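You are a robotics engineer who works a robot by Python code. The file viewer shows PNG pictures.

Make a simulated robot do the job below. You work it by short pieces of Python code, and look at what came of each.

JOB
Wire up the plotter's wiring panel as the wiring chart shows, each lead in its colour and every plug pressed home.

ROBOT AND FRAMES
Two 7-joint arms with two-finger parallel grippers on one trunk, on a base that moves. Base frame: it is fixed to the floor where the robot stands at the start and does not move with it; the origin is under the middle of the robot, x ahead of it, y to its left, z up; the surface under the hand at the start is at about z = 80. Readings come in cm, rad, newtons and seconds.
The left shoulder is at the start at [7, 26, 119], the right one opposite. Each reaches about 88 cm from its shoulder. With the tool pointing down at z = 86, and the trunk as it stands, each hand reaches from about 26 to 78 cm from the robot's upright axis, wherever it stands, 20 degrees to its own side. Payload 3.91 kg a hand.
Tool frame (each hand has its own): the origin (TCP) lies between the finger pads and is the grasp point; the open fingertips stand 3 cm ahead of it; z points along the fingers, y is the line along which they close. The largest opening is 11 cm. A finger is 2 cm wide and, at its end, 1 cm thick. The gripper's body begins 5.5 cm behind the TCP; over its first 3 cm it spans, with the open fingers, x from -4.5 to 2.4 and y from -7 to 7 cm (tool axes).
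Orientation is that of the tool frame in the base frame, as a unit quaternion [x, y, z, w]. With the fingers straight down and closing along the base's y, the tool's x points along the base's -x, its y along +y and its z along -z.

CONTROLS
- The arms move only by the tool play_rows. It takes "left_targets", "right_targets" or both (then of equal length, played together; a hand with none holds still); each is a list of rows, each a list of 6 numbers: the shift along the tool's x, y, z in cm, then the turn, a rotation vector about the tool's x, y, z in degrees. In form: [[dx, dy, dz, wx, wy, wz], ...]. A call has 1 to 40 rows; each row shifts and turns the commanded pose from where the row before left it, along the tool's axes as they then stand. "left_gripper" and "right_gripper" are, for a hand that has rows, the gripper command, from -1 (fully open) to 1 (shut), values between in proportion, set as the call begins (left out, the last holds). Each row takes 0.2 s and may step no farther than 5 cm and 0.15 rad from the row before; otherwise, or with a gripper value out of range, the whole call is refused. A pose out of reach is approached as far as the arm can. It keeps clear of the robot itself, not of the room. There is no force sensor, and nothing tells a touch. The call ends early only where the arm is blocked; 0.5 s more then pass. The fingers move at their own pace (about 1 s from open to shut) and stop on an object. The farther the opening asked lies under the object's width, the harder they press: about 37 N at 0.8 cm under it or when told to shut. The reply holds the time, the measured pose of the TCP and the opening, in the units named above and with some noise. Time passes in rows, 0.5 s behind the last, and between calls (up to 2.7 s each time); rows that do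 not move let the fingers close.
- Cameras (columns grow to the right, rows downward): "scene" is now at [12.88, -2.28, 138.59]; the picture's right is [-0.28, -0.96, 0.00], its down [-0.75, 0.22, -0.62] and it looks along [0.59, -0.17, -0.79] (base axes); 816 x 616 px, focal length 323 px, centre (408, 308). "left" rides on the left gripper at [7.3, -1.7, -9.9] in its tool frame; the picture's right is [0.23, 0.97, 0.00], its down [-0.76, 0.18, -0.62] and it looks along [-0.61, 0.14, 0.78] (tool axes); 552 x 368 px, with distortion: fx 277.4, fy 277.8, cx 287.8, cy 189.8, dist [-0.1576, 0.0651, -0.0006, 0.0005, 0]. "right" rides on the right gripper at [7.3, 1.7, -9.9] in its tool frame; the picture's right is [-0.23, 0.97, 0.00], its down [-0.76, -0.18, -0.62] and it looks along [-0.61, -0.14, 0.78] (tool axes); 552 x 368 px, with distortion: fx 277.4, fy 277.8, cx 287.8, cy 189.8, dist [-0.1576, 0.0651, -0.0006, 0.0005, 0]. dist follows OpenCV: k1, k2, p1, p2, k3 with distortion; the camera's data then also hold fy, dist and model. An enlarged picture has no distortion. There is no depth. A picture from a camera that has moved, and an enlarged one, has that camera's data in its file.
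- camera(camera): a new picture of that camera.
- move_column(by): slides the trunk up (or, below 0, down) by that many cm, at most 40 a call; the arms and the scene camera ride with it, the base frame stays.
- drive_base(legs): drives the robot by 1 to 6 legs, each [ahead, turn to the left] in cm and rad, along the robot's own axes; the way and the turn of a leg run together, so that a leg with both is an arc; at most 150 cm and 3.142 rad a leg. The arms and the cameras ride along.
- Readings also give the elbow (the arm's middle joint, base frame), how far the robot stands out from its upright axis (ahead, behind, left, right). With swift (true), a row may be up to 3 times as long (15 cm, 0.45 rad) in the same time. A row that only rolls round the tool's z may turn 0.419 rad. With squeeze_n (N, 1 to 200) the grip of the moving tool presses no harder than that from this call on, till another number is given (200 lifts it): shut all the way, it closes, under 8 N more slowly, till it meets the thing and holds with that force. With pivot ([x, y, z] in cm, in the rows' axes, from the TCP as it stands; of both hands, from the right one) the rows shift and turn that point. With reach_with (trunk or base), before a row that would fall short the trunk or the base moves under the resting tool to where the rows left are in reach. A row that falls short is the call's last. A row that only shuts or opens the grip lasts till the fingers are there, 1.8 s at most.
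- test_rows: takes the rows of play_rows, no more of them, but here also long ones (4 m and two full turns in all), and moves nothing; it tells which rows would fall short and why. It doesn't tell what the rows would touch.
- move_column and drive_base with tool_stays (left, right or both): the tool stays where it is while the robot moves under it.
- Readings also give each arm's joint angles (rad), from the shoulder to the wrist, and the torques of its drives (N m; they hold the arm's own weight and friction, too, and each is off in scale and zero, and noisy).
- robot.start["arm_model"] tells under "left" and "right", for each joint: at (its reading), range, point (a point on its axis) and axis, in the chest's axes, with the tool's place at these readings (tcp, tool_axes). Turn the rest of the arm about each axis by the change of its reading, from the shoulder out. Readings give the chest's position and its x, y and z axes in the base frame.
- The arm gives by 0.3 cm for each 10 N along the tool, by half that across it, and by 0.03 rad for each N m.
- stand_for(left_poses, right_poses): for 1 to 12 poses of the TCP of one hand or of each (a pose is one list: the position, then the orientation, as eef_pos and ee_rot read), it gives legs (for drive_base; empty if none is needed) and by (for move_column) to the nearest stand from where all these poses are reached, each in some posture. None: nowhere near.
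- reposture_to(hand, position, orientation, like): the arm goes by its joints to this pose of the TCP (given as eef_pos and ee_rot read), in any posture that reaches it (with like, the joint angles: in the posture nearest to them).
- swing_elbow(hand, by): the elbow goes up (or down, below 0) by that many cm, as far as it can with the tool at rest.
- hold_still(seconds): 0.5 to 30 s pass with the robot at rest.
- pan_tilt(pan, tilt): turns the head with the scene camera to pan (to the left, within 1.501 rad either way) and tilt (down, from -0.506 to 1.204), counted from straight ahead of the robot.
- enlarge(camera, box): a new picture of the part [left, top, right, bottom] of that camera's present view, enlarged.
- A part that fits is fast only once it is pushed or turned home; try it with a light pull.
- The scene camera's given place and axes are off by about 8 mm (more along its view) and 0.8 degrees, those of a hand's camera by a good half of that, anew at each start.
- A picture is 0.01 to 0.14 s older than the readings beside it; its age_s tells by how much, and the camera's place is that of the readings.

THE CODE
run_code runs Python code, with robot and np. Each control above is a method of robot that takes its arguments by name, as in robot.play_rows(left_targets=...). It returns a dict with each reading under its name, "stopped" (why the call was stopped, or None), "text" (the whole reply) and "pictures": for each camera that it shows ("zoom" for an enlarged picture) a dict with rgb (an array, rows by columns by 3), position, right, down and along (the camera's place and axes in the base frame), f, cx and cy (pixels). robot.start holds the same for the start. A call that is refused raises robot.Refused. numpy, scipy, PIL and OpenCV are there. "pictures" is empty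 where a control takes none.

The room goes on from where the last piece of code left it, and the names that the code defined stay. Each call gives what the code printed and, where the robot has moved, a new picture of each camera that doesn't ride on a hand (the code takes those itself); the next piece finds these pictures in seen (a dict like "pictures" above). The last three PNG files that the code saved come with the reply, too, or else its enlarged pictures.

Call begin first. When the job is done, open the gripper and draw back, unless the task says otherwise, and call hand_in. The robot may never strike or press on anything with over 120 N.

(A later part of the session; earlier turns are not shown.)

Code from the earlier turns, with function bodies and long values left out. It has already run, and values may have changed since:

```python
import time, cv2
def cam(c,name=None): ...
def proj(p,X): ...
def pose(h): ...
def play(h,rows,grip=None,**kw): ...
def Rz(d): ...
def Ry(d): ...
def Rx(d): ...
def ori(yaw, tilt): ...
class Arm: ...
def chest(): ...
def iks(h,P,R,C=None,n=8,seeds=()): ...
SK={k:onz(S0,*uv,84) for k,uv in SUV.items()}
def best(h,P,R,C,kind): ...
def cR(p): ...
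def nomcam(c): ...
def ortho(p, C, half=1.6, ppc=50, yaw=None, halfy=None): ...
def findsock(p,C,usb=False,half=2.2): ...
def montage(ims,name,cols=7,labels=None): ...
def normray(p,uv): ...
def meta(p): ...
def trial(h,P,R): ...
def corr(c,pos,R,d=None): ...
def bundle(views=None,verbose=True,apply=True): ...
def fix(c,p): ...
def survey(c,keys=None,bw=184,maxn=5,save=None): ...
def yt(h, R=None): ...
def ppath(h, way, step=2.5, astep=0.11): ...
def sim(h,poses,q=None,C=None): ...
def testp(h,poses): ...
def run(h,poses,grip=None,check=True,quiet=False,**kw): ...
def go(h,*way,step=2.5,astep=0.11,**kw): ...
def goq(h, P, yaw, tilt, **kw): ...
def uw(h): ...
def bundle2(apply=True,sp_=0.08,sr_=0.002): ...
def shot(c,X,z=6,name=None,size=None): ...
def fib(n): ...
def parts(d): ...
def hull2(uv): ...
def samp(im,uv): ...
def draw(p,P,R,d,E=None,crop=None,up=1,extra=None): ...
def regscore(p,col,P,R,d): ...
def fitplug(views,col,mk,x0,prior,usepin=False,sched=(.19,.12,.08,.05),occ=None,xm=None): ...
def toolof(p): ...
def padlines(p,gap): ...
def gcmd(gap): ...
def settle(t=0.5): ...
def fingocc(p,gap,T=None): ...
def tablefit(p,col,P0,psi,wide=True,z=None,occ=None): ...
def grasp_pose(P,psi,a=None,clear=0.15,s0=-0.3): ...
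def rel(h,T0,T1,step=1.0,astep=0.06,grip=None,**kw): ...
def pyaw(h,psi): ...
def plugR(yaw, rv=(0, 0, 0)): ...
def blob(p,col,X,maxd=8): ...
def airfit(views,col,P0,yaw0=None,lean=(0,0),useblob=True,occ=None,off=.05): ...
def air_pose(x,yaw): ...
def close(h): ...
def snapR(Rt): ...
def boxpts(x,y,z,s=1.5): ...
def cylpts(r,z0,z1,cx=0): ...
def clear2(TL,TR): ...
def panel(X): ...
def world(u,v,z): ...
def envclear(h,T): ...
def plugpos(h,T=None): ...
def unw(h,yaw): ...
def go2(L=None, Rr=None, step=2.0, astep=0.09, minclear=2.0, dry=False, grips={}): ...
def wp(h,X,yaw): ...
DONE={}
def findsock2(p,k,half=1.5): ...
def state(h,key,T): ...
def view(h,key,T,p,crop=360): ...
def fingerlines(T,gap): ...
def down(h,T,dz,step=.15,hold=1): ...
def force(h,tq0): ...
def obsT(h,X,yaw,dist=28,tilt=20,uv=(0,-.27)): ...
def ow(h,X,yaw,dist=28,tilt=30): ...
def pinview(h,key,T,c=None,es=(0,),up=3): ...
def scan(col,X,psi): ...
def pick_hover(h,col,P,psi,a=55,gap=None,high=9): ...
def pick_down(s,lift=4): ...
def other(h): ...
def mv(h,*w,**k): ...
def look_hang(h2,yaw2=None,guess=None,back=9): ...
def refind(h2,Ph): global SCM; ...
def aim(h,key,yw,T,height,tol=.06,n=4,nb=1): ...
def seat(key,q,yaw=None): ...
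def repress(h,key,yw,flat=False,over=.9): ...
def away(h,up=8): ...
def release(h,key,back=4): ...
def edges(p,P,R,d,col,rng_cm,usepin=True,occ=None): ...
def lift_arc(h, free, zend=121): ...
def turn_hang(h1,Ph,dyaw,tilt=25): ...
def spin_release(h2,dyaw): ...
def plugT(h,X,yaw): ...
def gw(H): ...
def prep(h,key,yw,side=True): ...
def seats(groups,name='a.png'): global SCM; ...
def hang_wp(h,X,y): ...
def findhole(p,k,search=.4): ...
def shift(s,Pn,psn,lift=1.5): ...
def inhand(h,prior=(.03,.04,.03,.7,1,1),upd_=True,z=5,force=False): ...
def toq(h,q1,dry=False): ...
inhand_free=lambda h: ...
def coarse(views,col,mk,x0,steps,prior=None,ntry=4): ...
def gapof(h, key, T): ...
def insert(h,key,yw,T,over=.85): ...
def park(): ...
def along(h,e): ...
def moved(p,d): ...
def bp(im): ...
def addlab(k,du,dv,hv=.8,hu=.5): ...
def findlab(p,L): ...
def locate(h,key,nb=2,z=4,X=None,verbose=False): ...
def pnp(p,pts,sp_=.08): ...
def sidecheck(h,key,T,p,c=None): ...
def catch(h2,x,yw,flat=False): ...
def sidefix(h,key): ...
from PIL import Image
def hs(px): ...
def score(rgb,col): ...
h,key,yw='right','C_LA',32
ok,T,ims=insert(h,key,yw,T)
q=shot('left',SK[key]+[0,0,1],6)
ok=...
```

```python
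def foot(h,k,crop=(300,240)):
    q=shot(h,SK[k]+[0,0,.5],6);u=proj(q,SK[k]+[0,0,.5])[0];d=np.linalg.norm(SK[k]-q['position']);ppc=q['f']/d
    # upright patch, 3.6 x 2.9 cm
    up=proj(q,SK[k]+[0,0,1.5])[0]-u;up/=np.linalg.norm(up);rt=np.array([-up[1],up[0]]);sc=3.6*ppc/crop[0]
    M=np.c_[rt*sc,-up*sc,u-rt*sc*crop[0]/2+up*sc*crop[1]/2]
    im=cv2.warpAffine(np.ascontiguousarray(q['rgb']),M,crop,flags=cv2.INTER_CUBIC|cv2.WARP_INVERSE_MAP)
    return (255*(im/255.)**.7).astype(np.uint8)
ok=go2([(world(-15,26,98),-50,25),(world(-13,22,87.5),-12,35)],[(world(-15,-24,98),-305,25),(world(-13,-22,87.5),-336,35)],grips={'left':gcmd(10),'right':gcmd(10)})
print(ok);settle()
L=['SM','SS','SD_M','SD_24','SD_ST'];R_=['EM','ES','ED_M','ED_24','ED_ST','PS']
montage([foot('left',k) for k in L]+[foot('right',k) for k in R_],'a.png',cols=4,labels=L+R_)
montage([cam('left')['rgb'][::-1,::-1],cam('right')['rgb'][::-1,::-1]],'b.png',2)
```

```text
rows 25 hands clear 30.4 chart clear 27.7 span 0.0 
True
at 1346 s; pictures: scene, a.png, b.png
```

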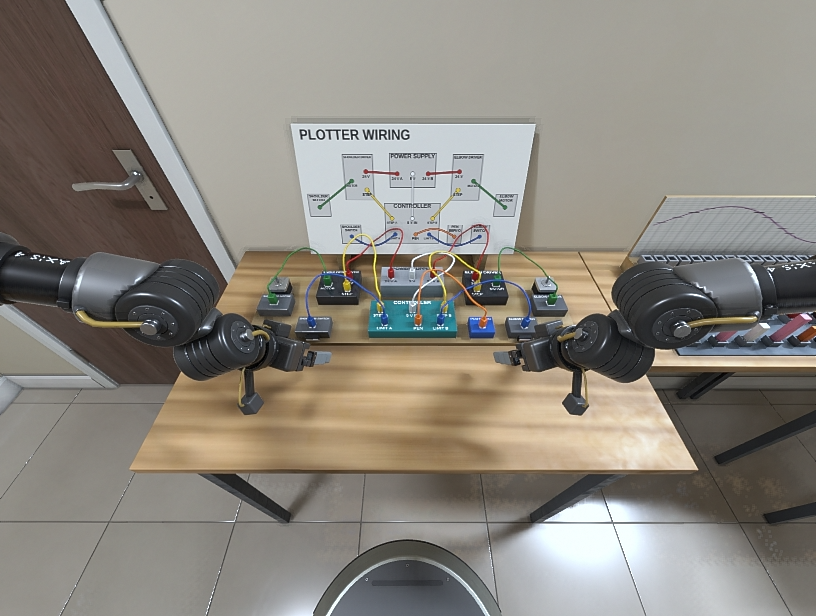

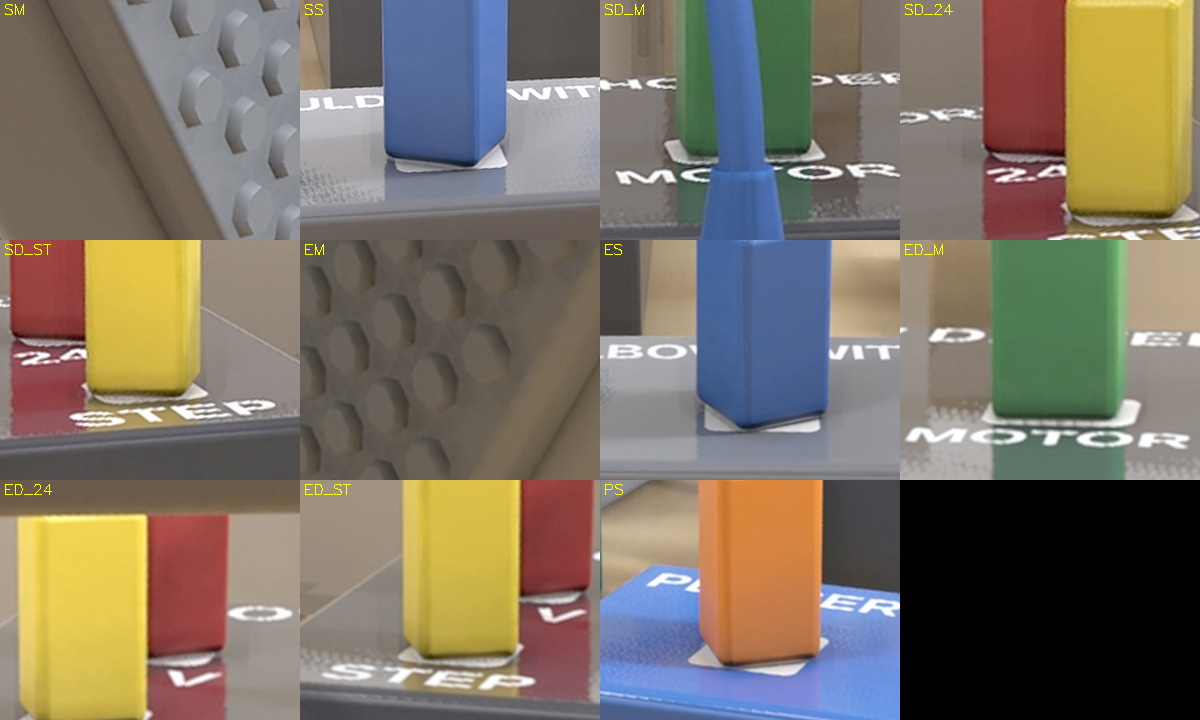

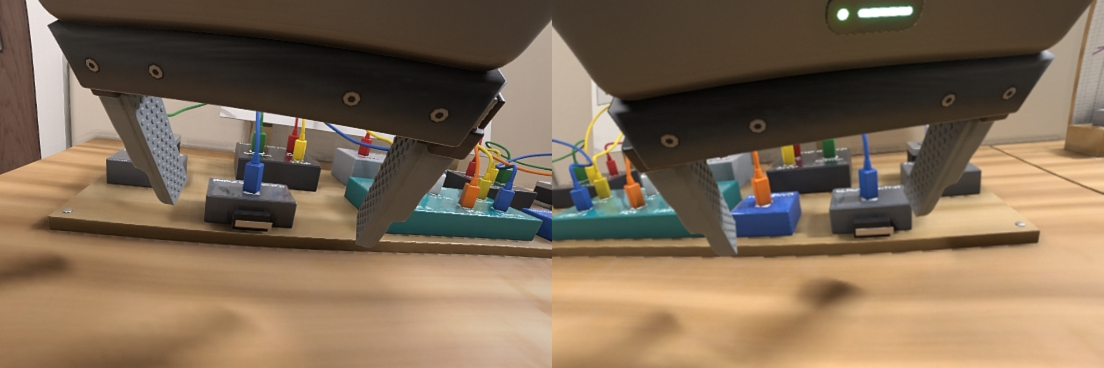

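```python
ok=go2([(world(-13,29,87.5),-10,35)],[(world(-13,-29,87.5),-338,35)]);settle()
ims=[foot('left','SM'),foot('left','SD_M'),foot('right','EM')];lab=['SM','SD_M','EM']
ok=ok and go2([(world(-14,6,88),-14,35)],[(world(-14,-29,90),-338,35)]);settle()
for k in ['C_LA','C_SA','P_A','P_5','C_5','C_PEN','P_B','C_SB','C_LB']:
    ims.append(foot('left',k));lab.append(k)
montage(ims,'a.png',cols=4,labels=lab)
montage([cam('left')['rgb'][::-1,::-1]],'b.png',1)
```

```text
rows 6 hands clear 31.4 chart clear 27.6 span 0.0 
   rows 14 hands clear 21.5 chart clear 27.8 span 0.0
at 1353 s; pictures: scene, a.png, b.png
```

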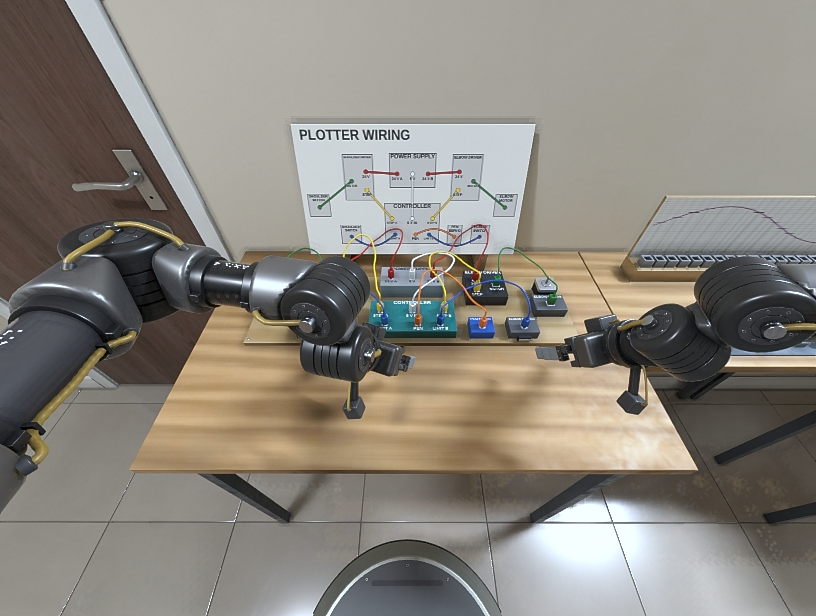

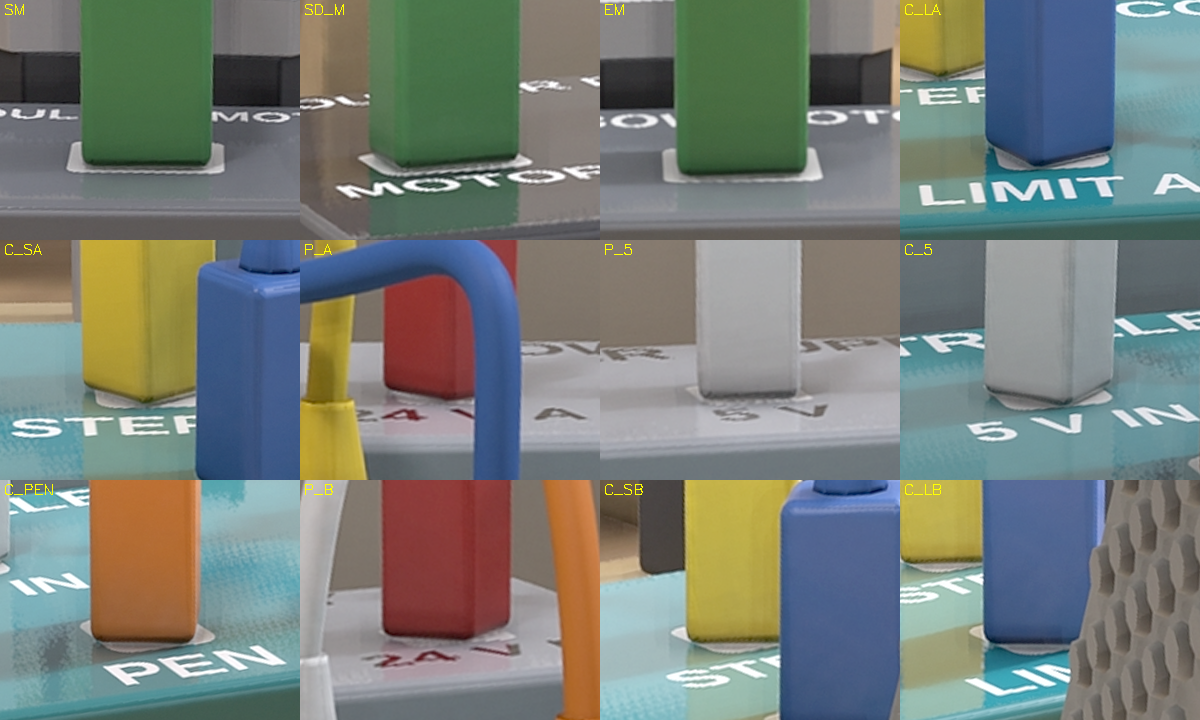

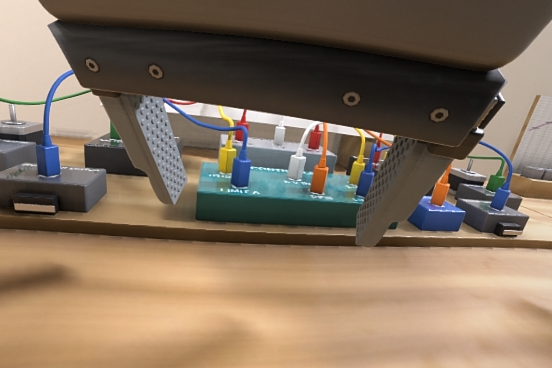

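```python
print({k:round(SK[k][2],2) for k in SK})
ok=go2([(world(-14,9,86.5),-18,48)],[(world(-14,-21,86),-332,48)]);settle()
print(ok,cam('left')['position'],cam('right')['position'])
ims=[];lab=[]
for hh,ks in(('left',['P_A','P_5','P_B','C_SA','C_5','C_SB']),('right',['ED_24','ED_ST','ED_M','PS','ES'])):
    for k in ks: ims.append(foot(hh,k));lab.append(k)
montage(ims,'a.png',cols=4,labels=lab)
montage([cam('left')['rgb'][::-1,::-1],cam('right')['rgb'][::-1,::-1]],'b.png',2)
```

```text
{'SM': np.float64(83.77), 'SS': np.float64(83.57), 'SD_M': np.float64(84.37), 'SD_24': np.float64(84.37), 'SD_ST': np.float64(84.37), 'P_A': np.float64(85.37), 'P_5': np.float64(85.37), 'P_B': np.float64(85.37), 'C_SA': np.float64(83.77), 'C_5': np.float64(83.77), 'C_SB': np.float64(83.77), 'C_LA': np.float64(83.77), 'C_PEN': np.float64(83.77), 'C_LB': np.float64(83.77), 'ED_24': np.float64(84.37), 'ED_ST': np.float64(84.37), 'ED_M': np.float64(84.37), 'PS': np.float64(83.58), 'ES': np.float64(83.58), 'EM': np.float64(83.77)}
   rows 7 hands clear 18.0 chart clear 28.1 span 0.0 
True [42.85 -6.19 87.64] [ 46.88 -42.36  87.13]
at 1355 s; pictures: scene, a.png, b.png
```

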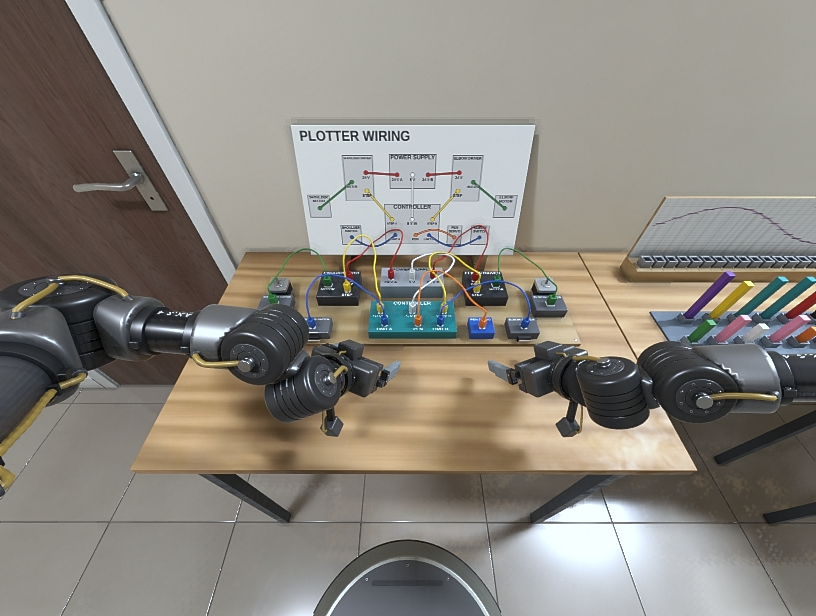

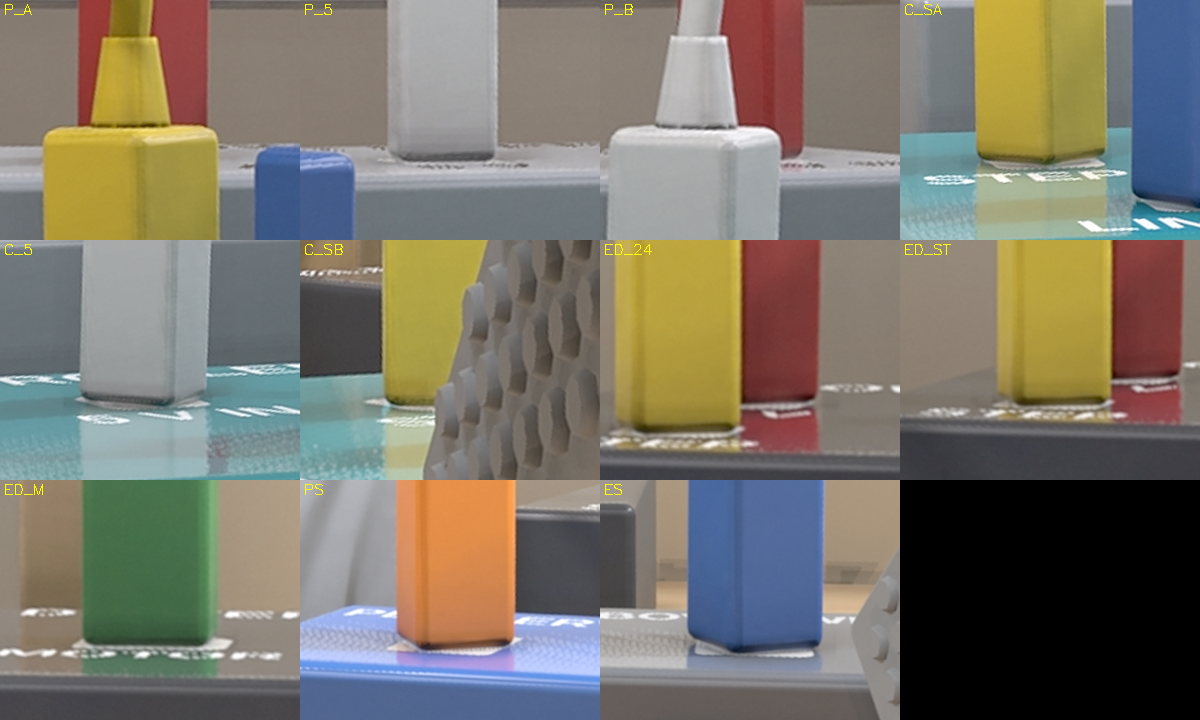

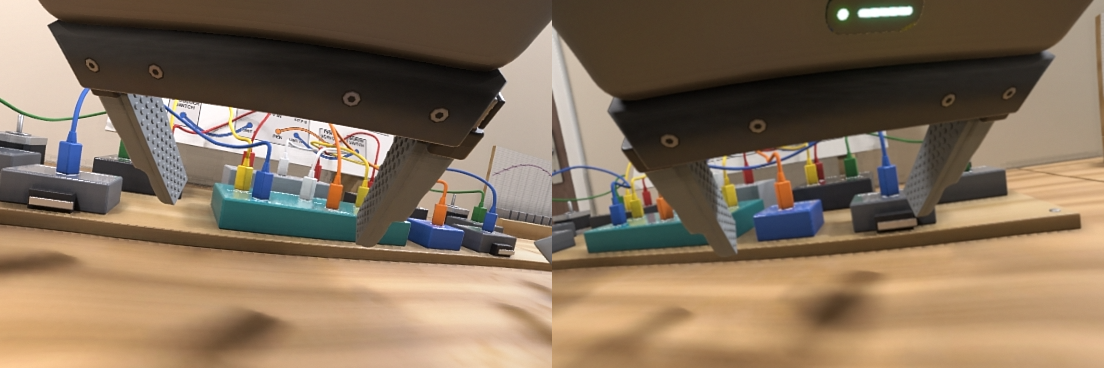

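```python
ims=[foot('right','P_B'),foot('right','P_A')];lab=['P_B r','P_A r']
ok=go2([(world(-14,13.5,86.5),-18,48)],[(world(-14,-16.5,86),-332,48)]);settle()
for hh,ks in(('left',['P_A','P_B','SD_24','SD_ST','SD_M']),('right',['P_B','ED_24','C_SB','C_LB'])):
    for k in ks: ims.append(foot(hh,k));lab.append(k)
montage(ims,'a.png',cols=4,labels=lab)
```

```text
rows 5 hands clear 18.0 chart clear 28.1 span 0.0
at 1358 s; pictures: scene, a.png
```

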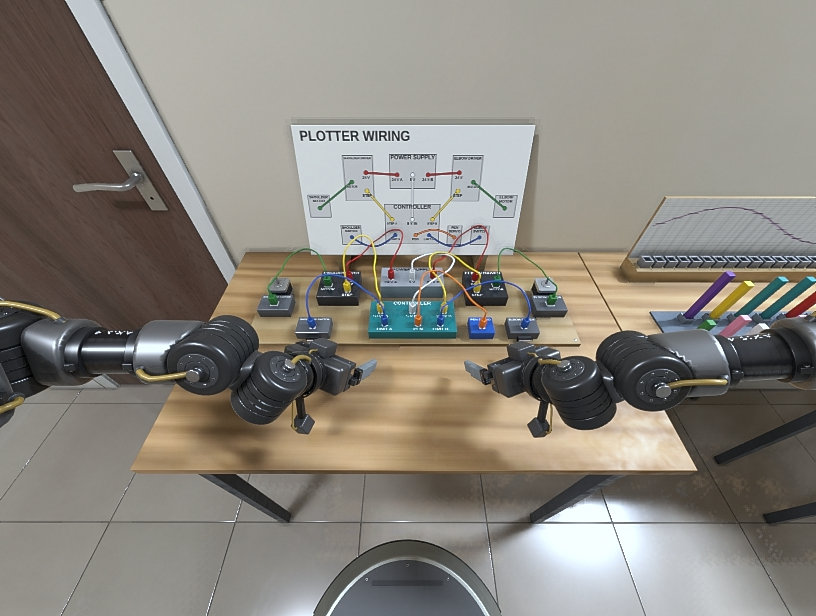

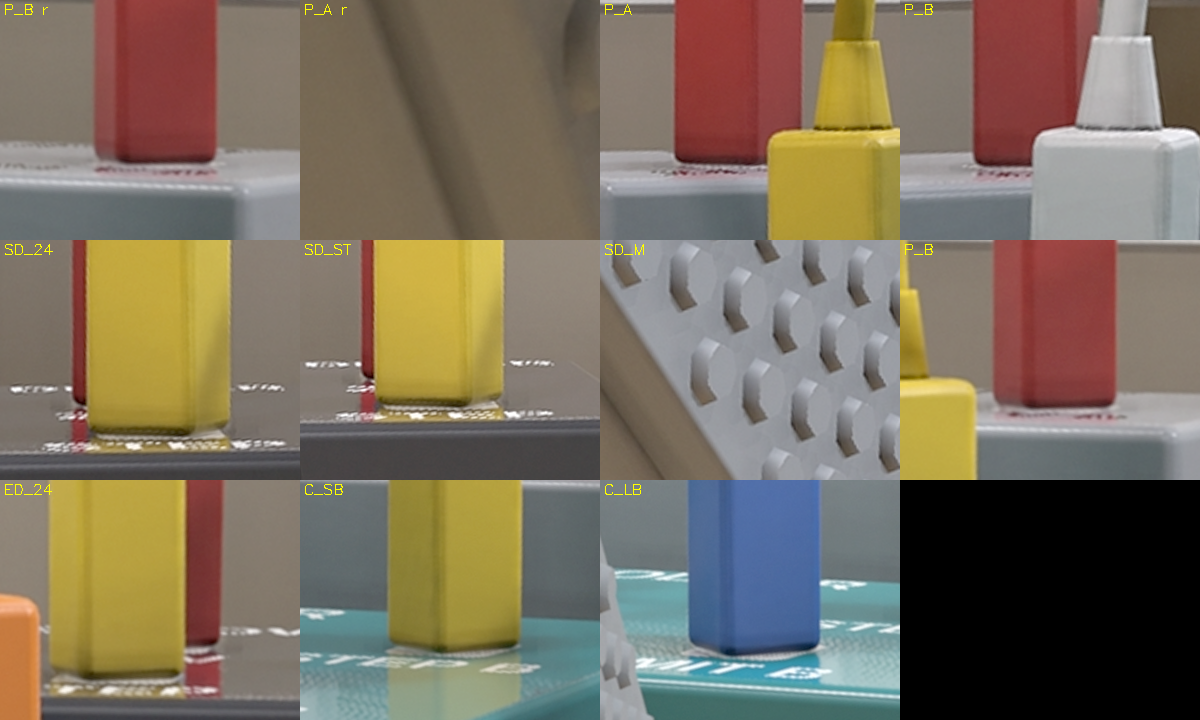

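```python
ok=go2([(world(-19,20,97),-40,35),(world(-22,32,107),-100,8)],[(world(-19,-21,97),-312,35),(world(-22,-30,107),-265,8)],grips={'left':-1,'right':-1})
print(ok)
r=robot.hold_still(seconds=10)
print(r['left_eef_pos'],r['right_eef_pos'],r['left_finger_gap'],r['right_finger_gap'])
SCM=meta(cam('scene'))
p=shot('scene',world(4,0,90),2.2,'c.png')
seats([['SM','SS'],['SD_M','SD_24','SD_ST'],['P_A','P_5','P_B'],['C_SA','C_5','C_SB','C_LA'],['C_PEN','C_LB'],['ED_24','ED_ST','ED_M'],['PS','ES'],['EM']],'a.png')
Image.fromarray(robot.start['pictures']['scene']['rgb']).save('start.png')
```

```text
rows 24 hands clear 18.5 chart clear 28.3 span 0.0 
True
[44.77, 13.69, 106.96] [51.38, -47.96, 107.03] 11.01 10.98
   loc scene [] +5 d [ 0.   -0.01  0.01] res 0.3 sd 0.07
  seat SM gap 0.018 yaw 7 side -0.04 92 1.0
  seat SS gap 0.020 yaw -21 side -0.02 77 1.0
   loc scene [] +14 d [ 0.01 -0.01  0.01] res 0.5 sd 0.05
  seat SD_M gap 0.060 yaw 185 side -0.02 91 1.0
  seat SD_24 gap 0.035 yaw -32 side -0.04 70 0.76
  seat SD_ST gap 0.033 yaw -20 side -0.01 79 1.0
   loc scene [] +18 d [ 0.   -0.01  0.  ] res 0.5 sd 0.05
  seat P_A gap 0.048 yaw 41 side -0.02 79 0.95
  seat P_5 gap -0.034 yaw -5 side 0.00 11 1.0
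  seat P_B gap 0.074 yaw -31 side -0.02 56 0.8
   loc scene [] +19 d [ 0.   -0.01 -0.  ] res 0.5 sd 0.05
  seat C_SA gap 0.064 yaw 42 side 0.00 60 0.98
  seat C_5 gap -0.001 yaw 46 side -0.05 60 0.93
  seat C_SB gap 0.058 yaw -25 side -0.02 57 0.98
  seat C_LA gap 0.018 yaw 36 side -0.03 76 0.99
   loc scene [] +19 d [ 0.01 -0.01 -0.  ] res 0.4 sd 0.05
  seat C_PEN gap 0.021 yaw -18 side 0.00 77 0.88
  seat C_LB gap 0.011 yaw -35 side -0.02 76 0.97
   loc scene [] +15 d [ 0.   -0.01 -0.  ] res 0.3 sd 0.05
  seat ED_24 gap 0.063 yaw 51 side -0.04 70 0.93
  seat ED_ST gap 0.037 yaw 32 side -0.01 67 0.97
  seat ED_M gap 0.042 yaw 6 side 0.02 80 0.99
   loc scene [] +10 d [ 0.01 -0.01  0.  ] res 0.4 sd 0.06
  seat PS gap 0.011 yaw 49 side 0.00 78 0.85
  seat ES gap 0.003 yaw 33 side -0.05 79 1.0
   loc scene [] +6 d [ 0.01 -0.01 -0.  ] res 0.4 sd 0.07
  seat EM gap 0.044 yaw 3 side 0.01 93 1.0
at 1373 s; pictures: scene, c.png, a.png, start.png
```

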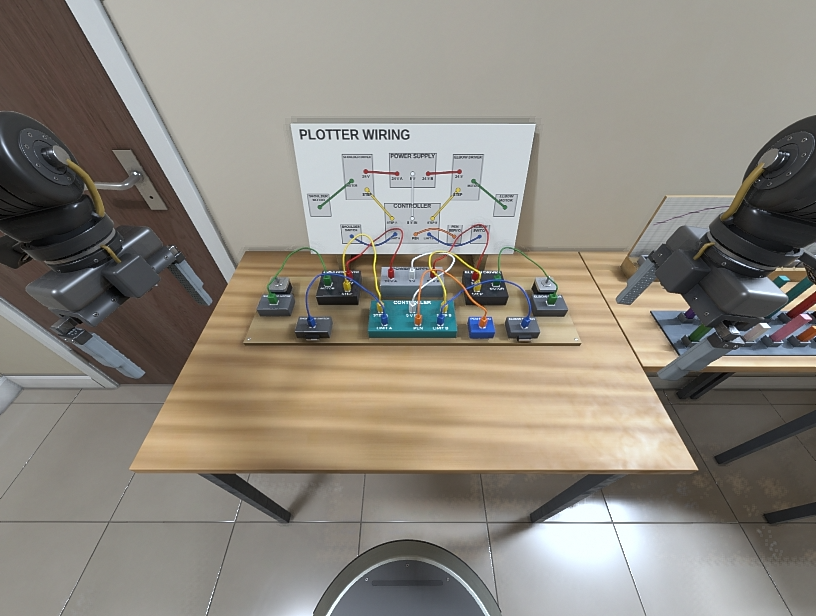

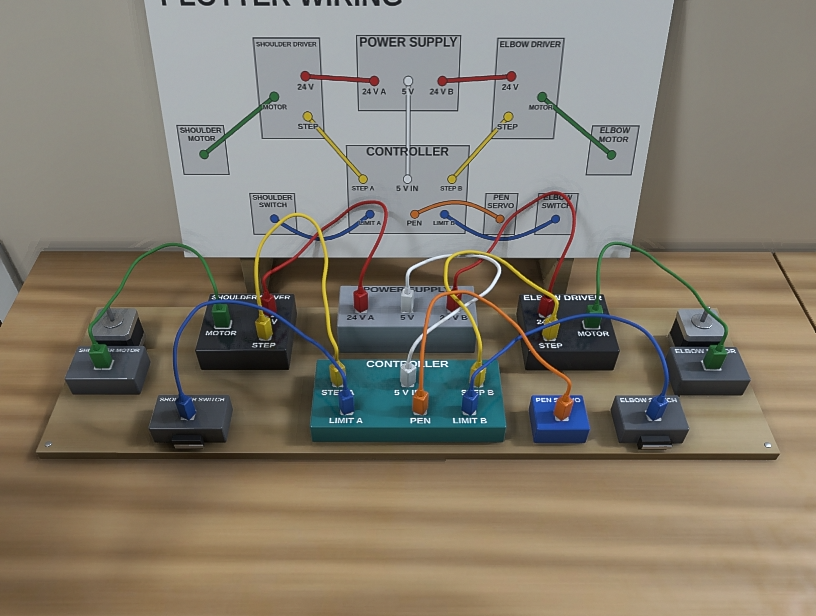

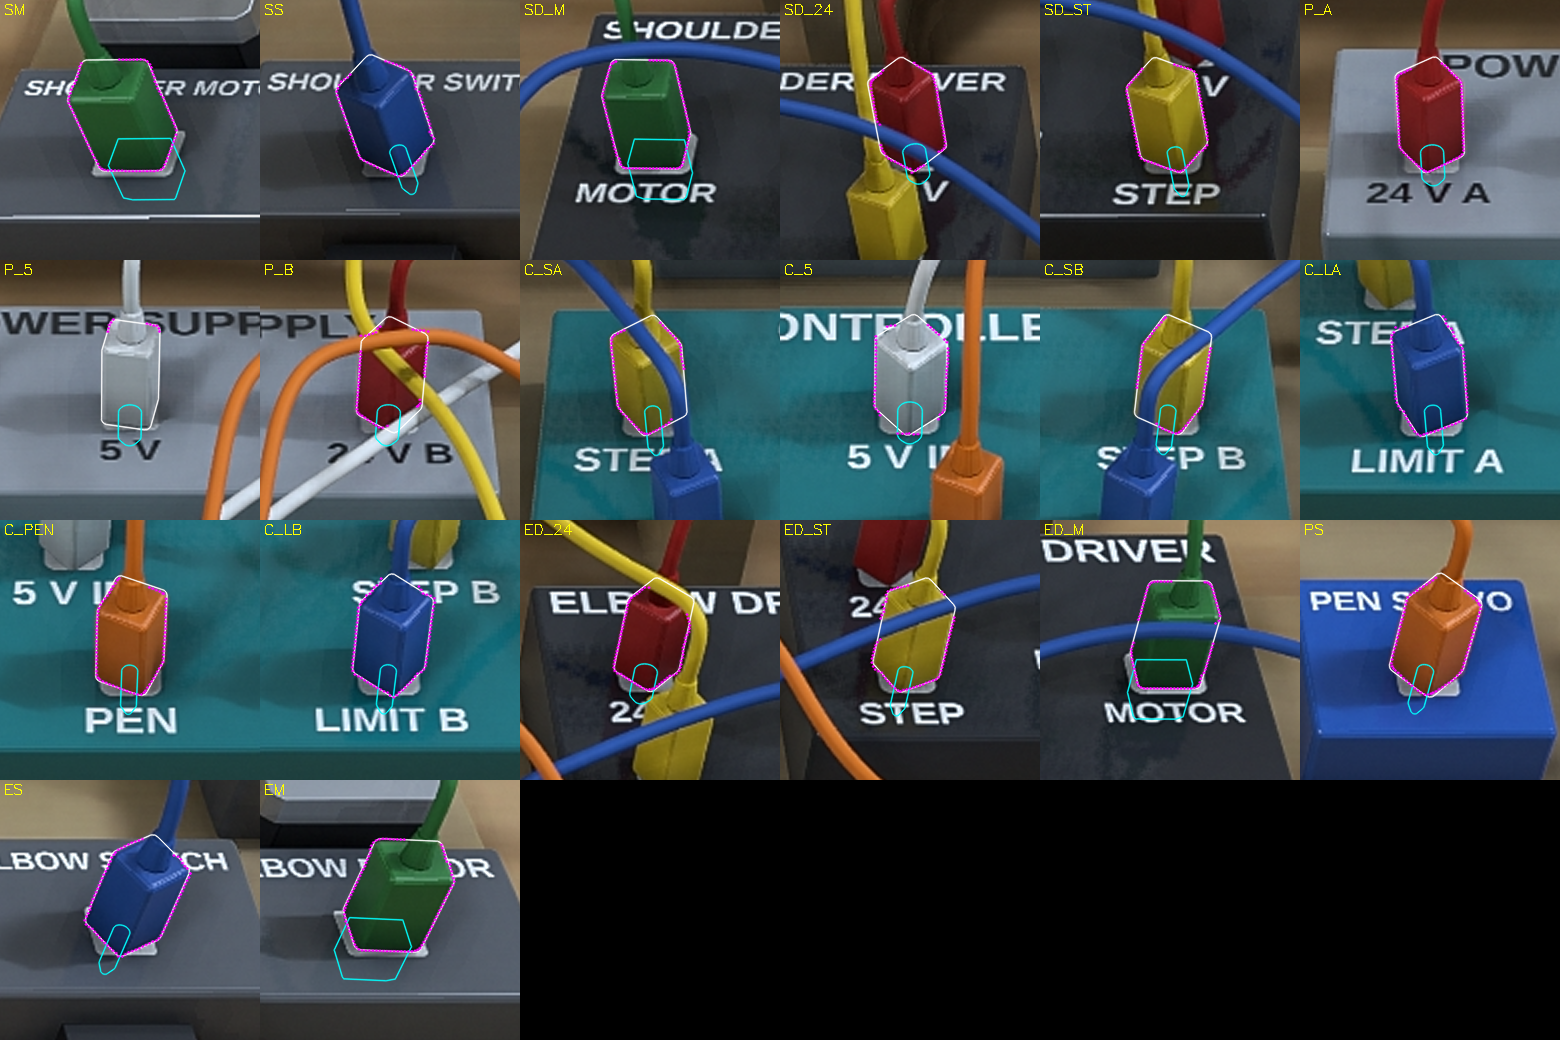

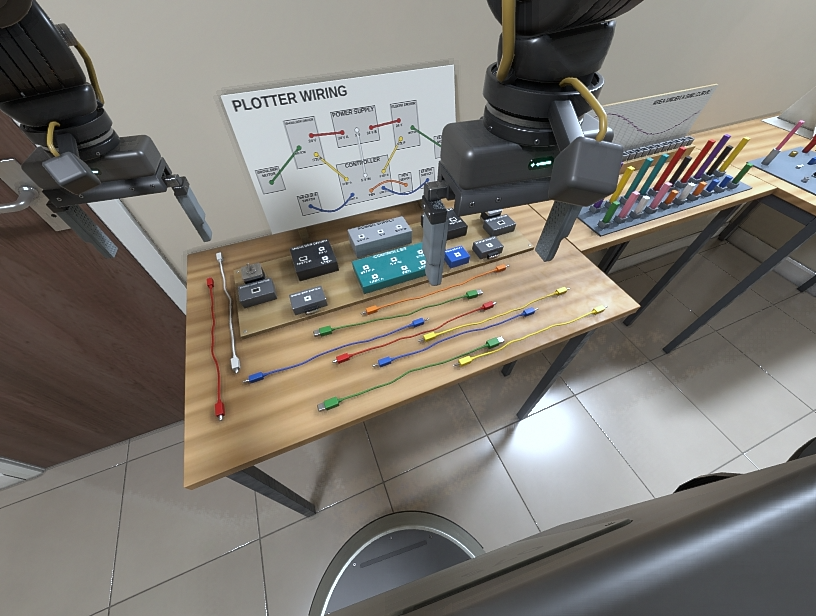

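Request:
hand_in()

```text
Handed in.
```

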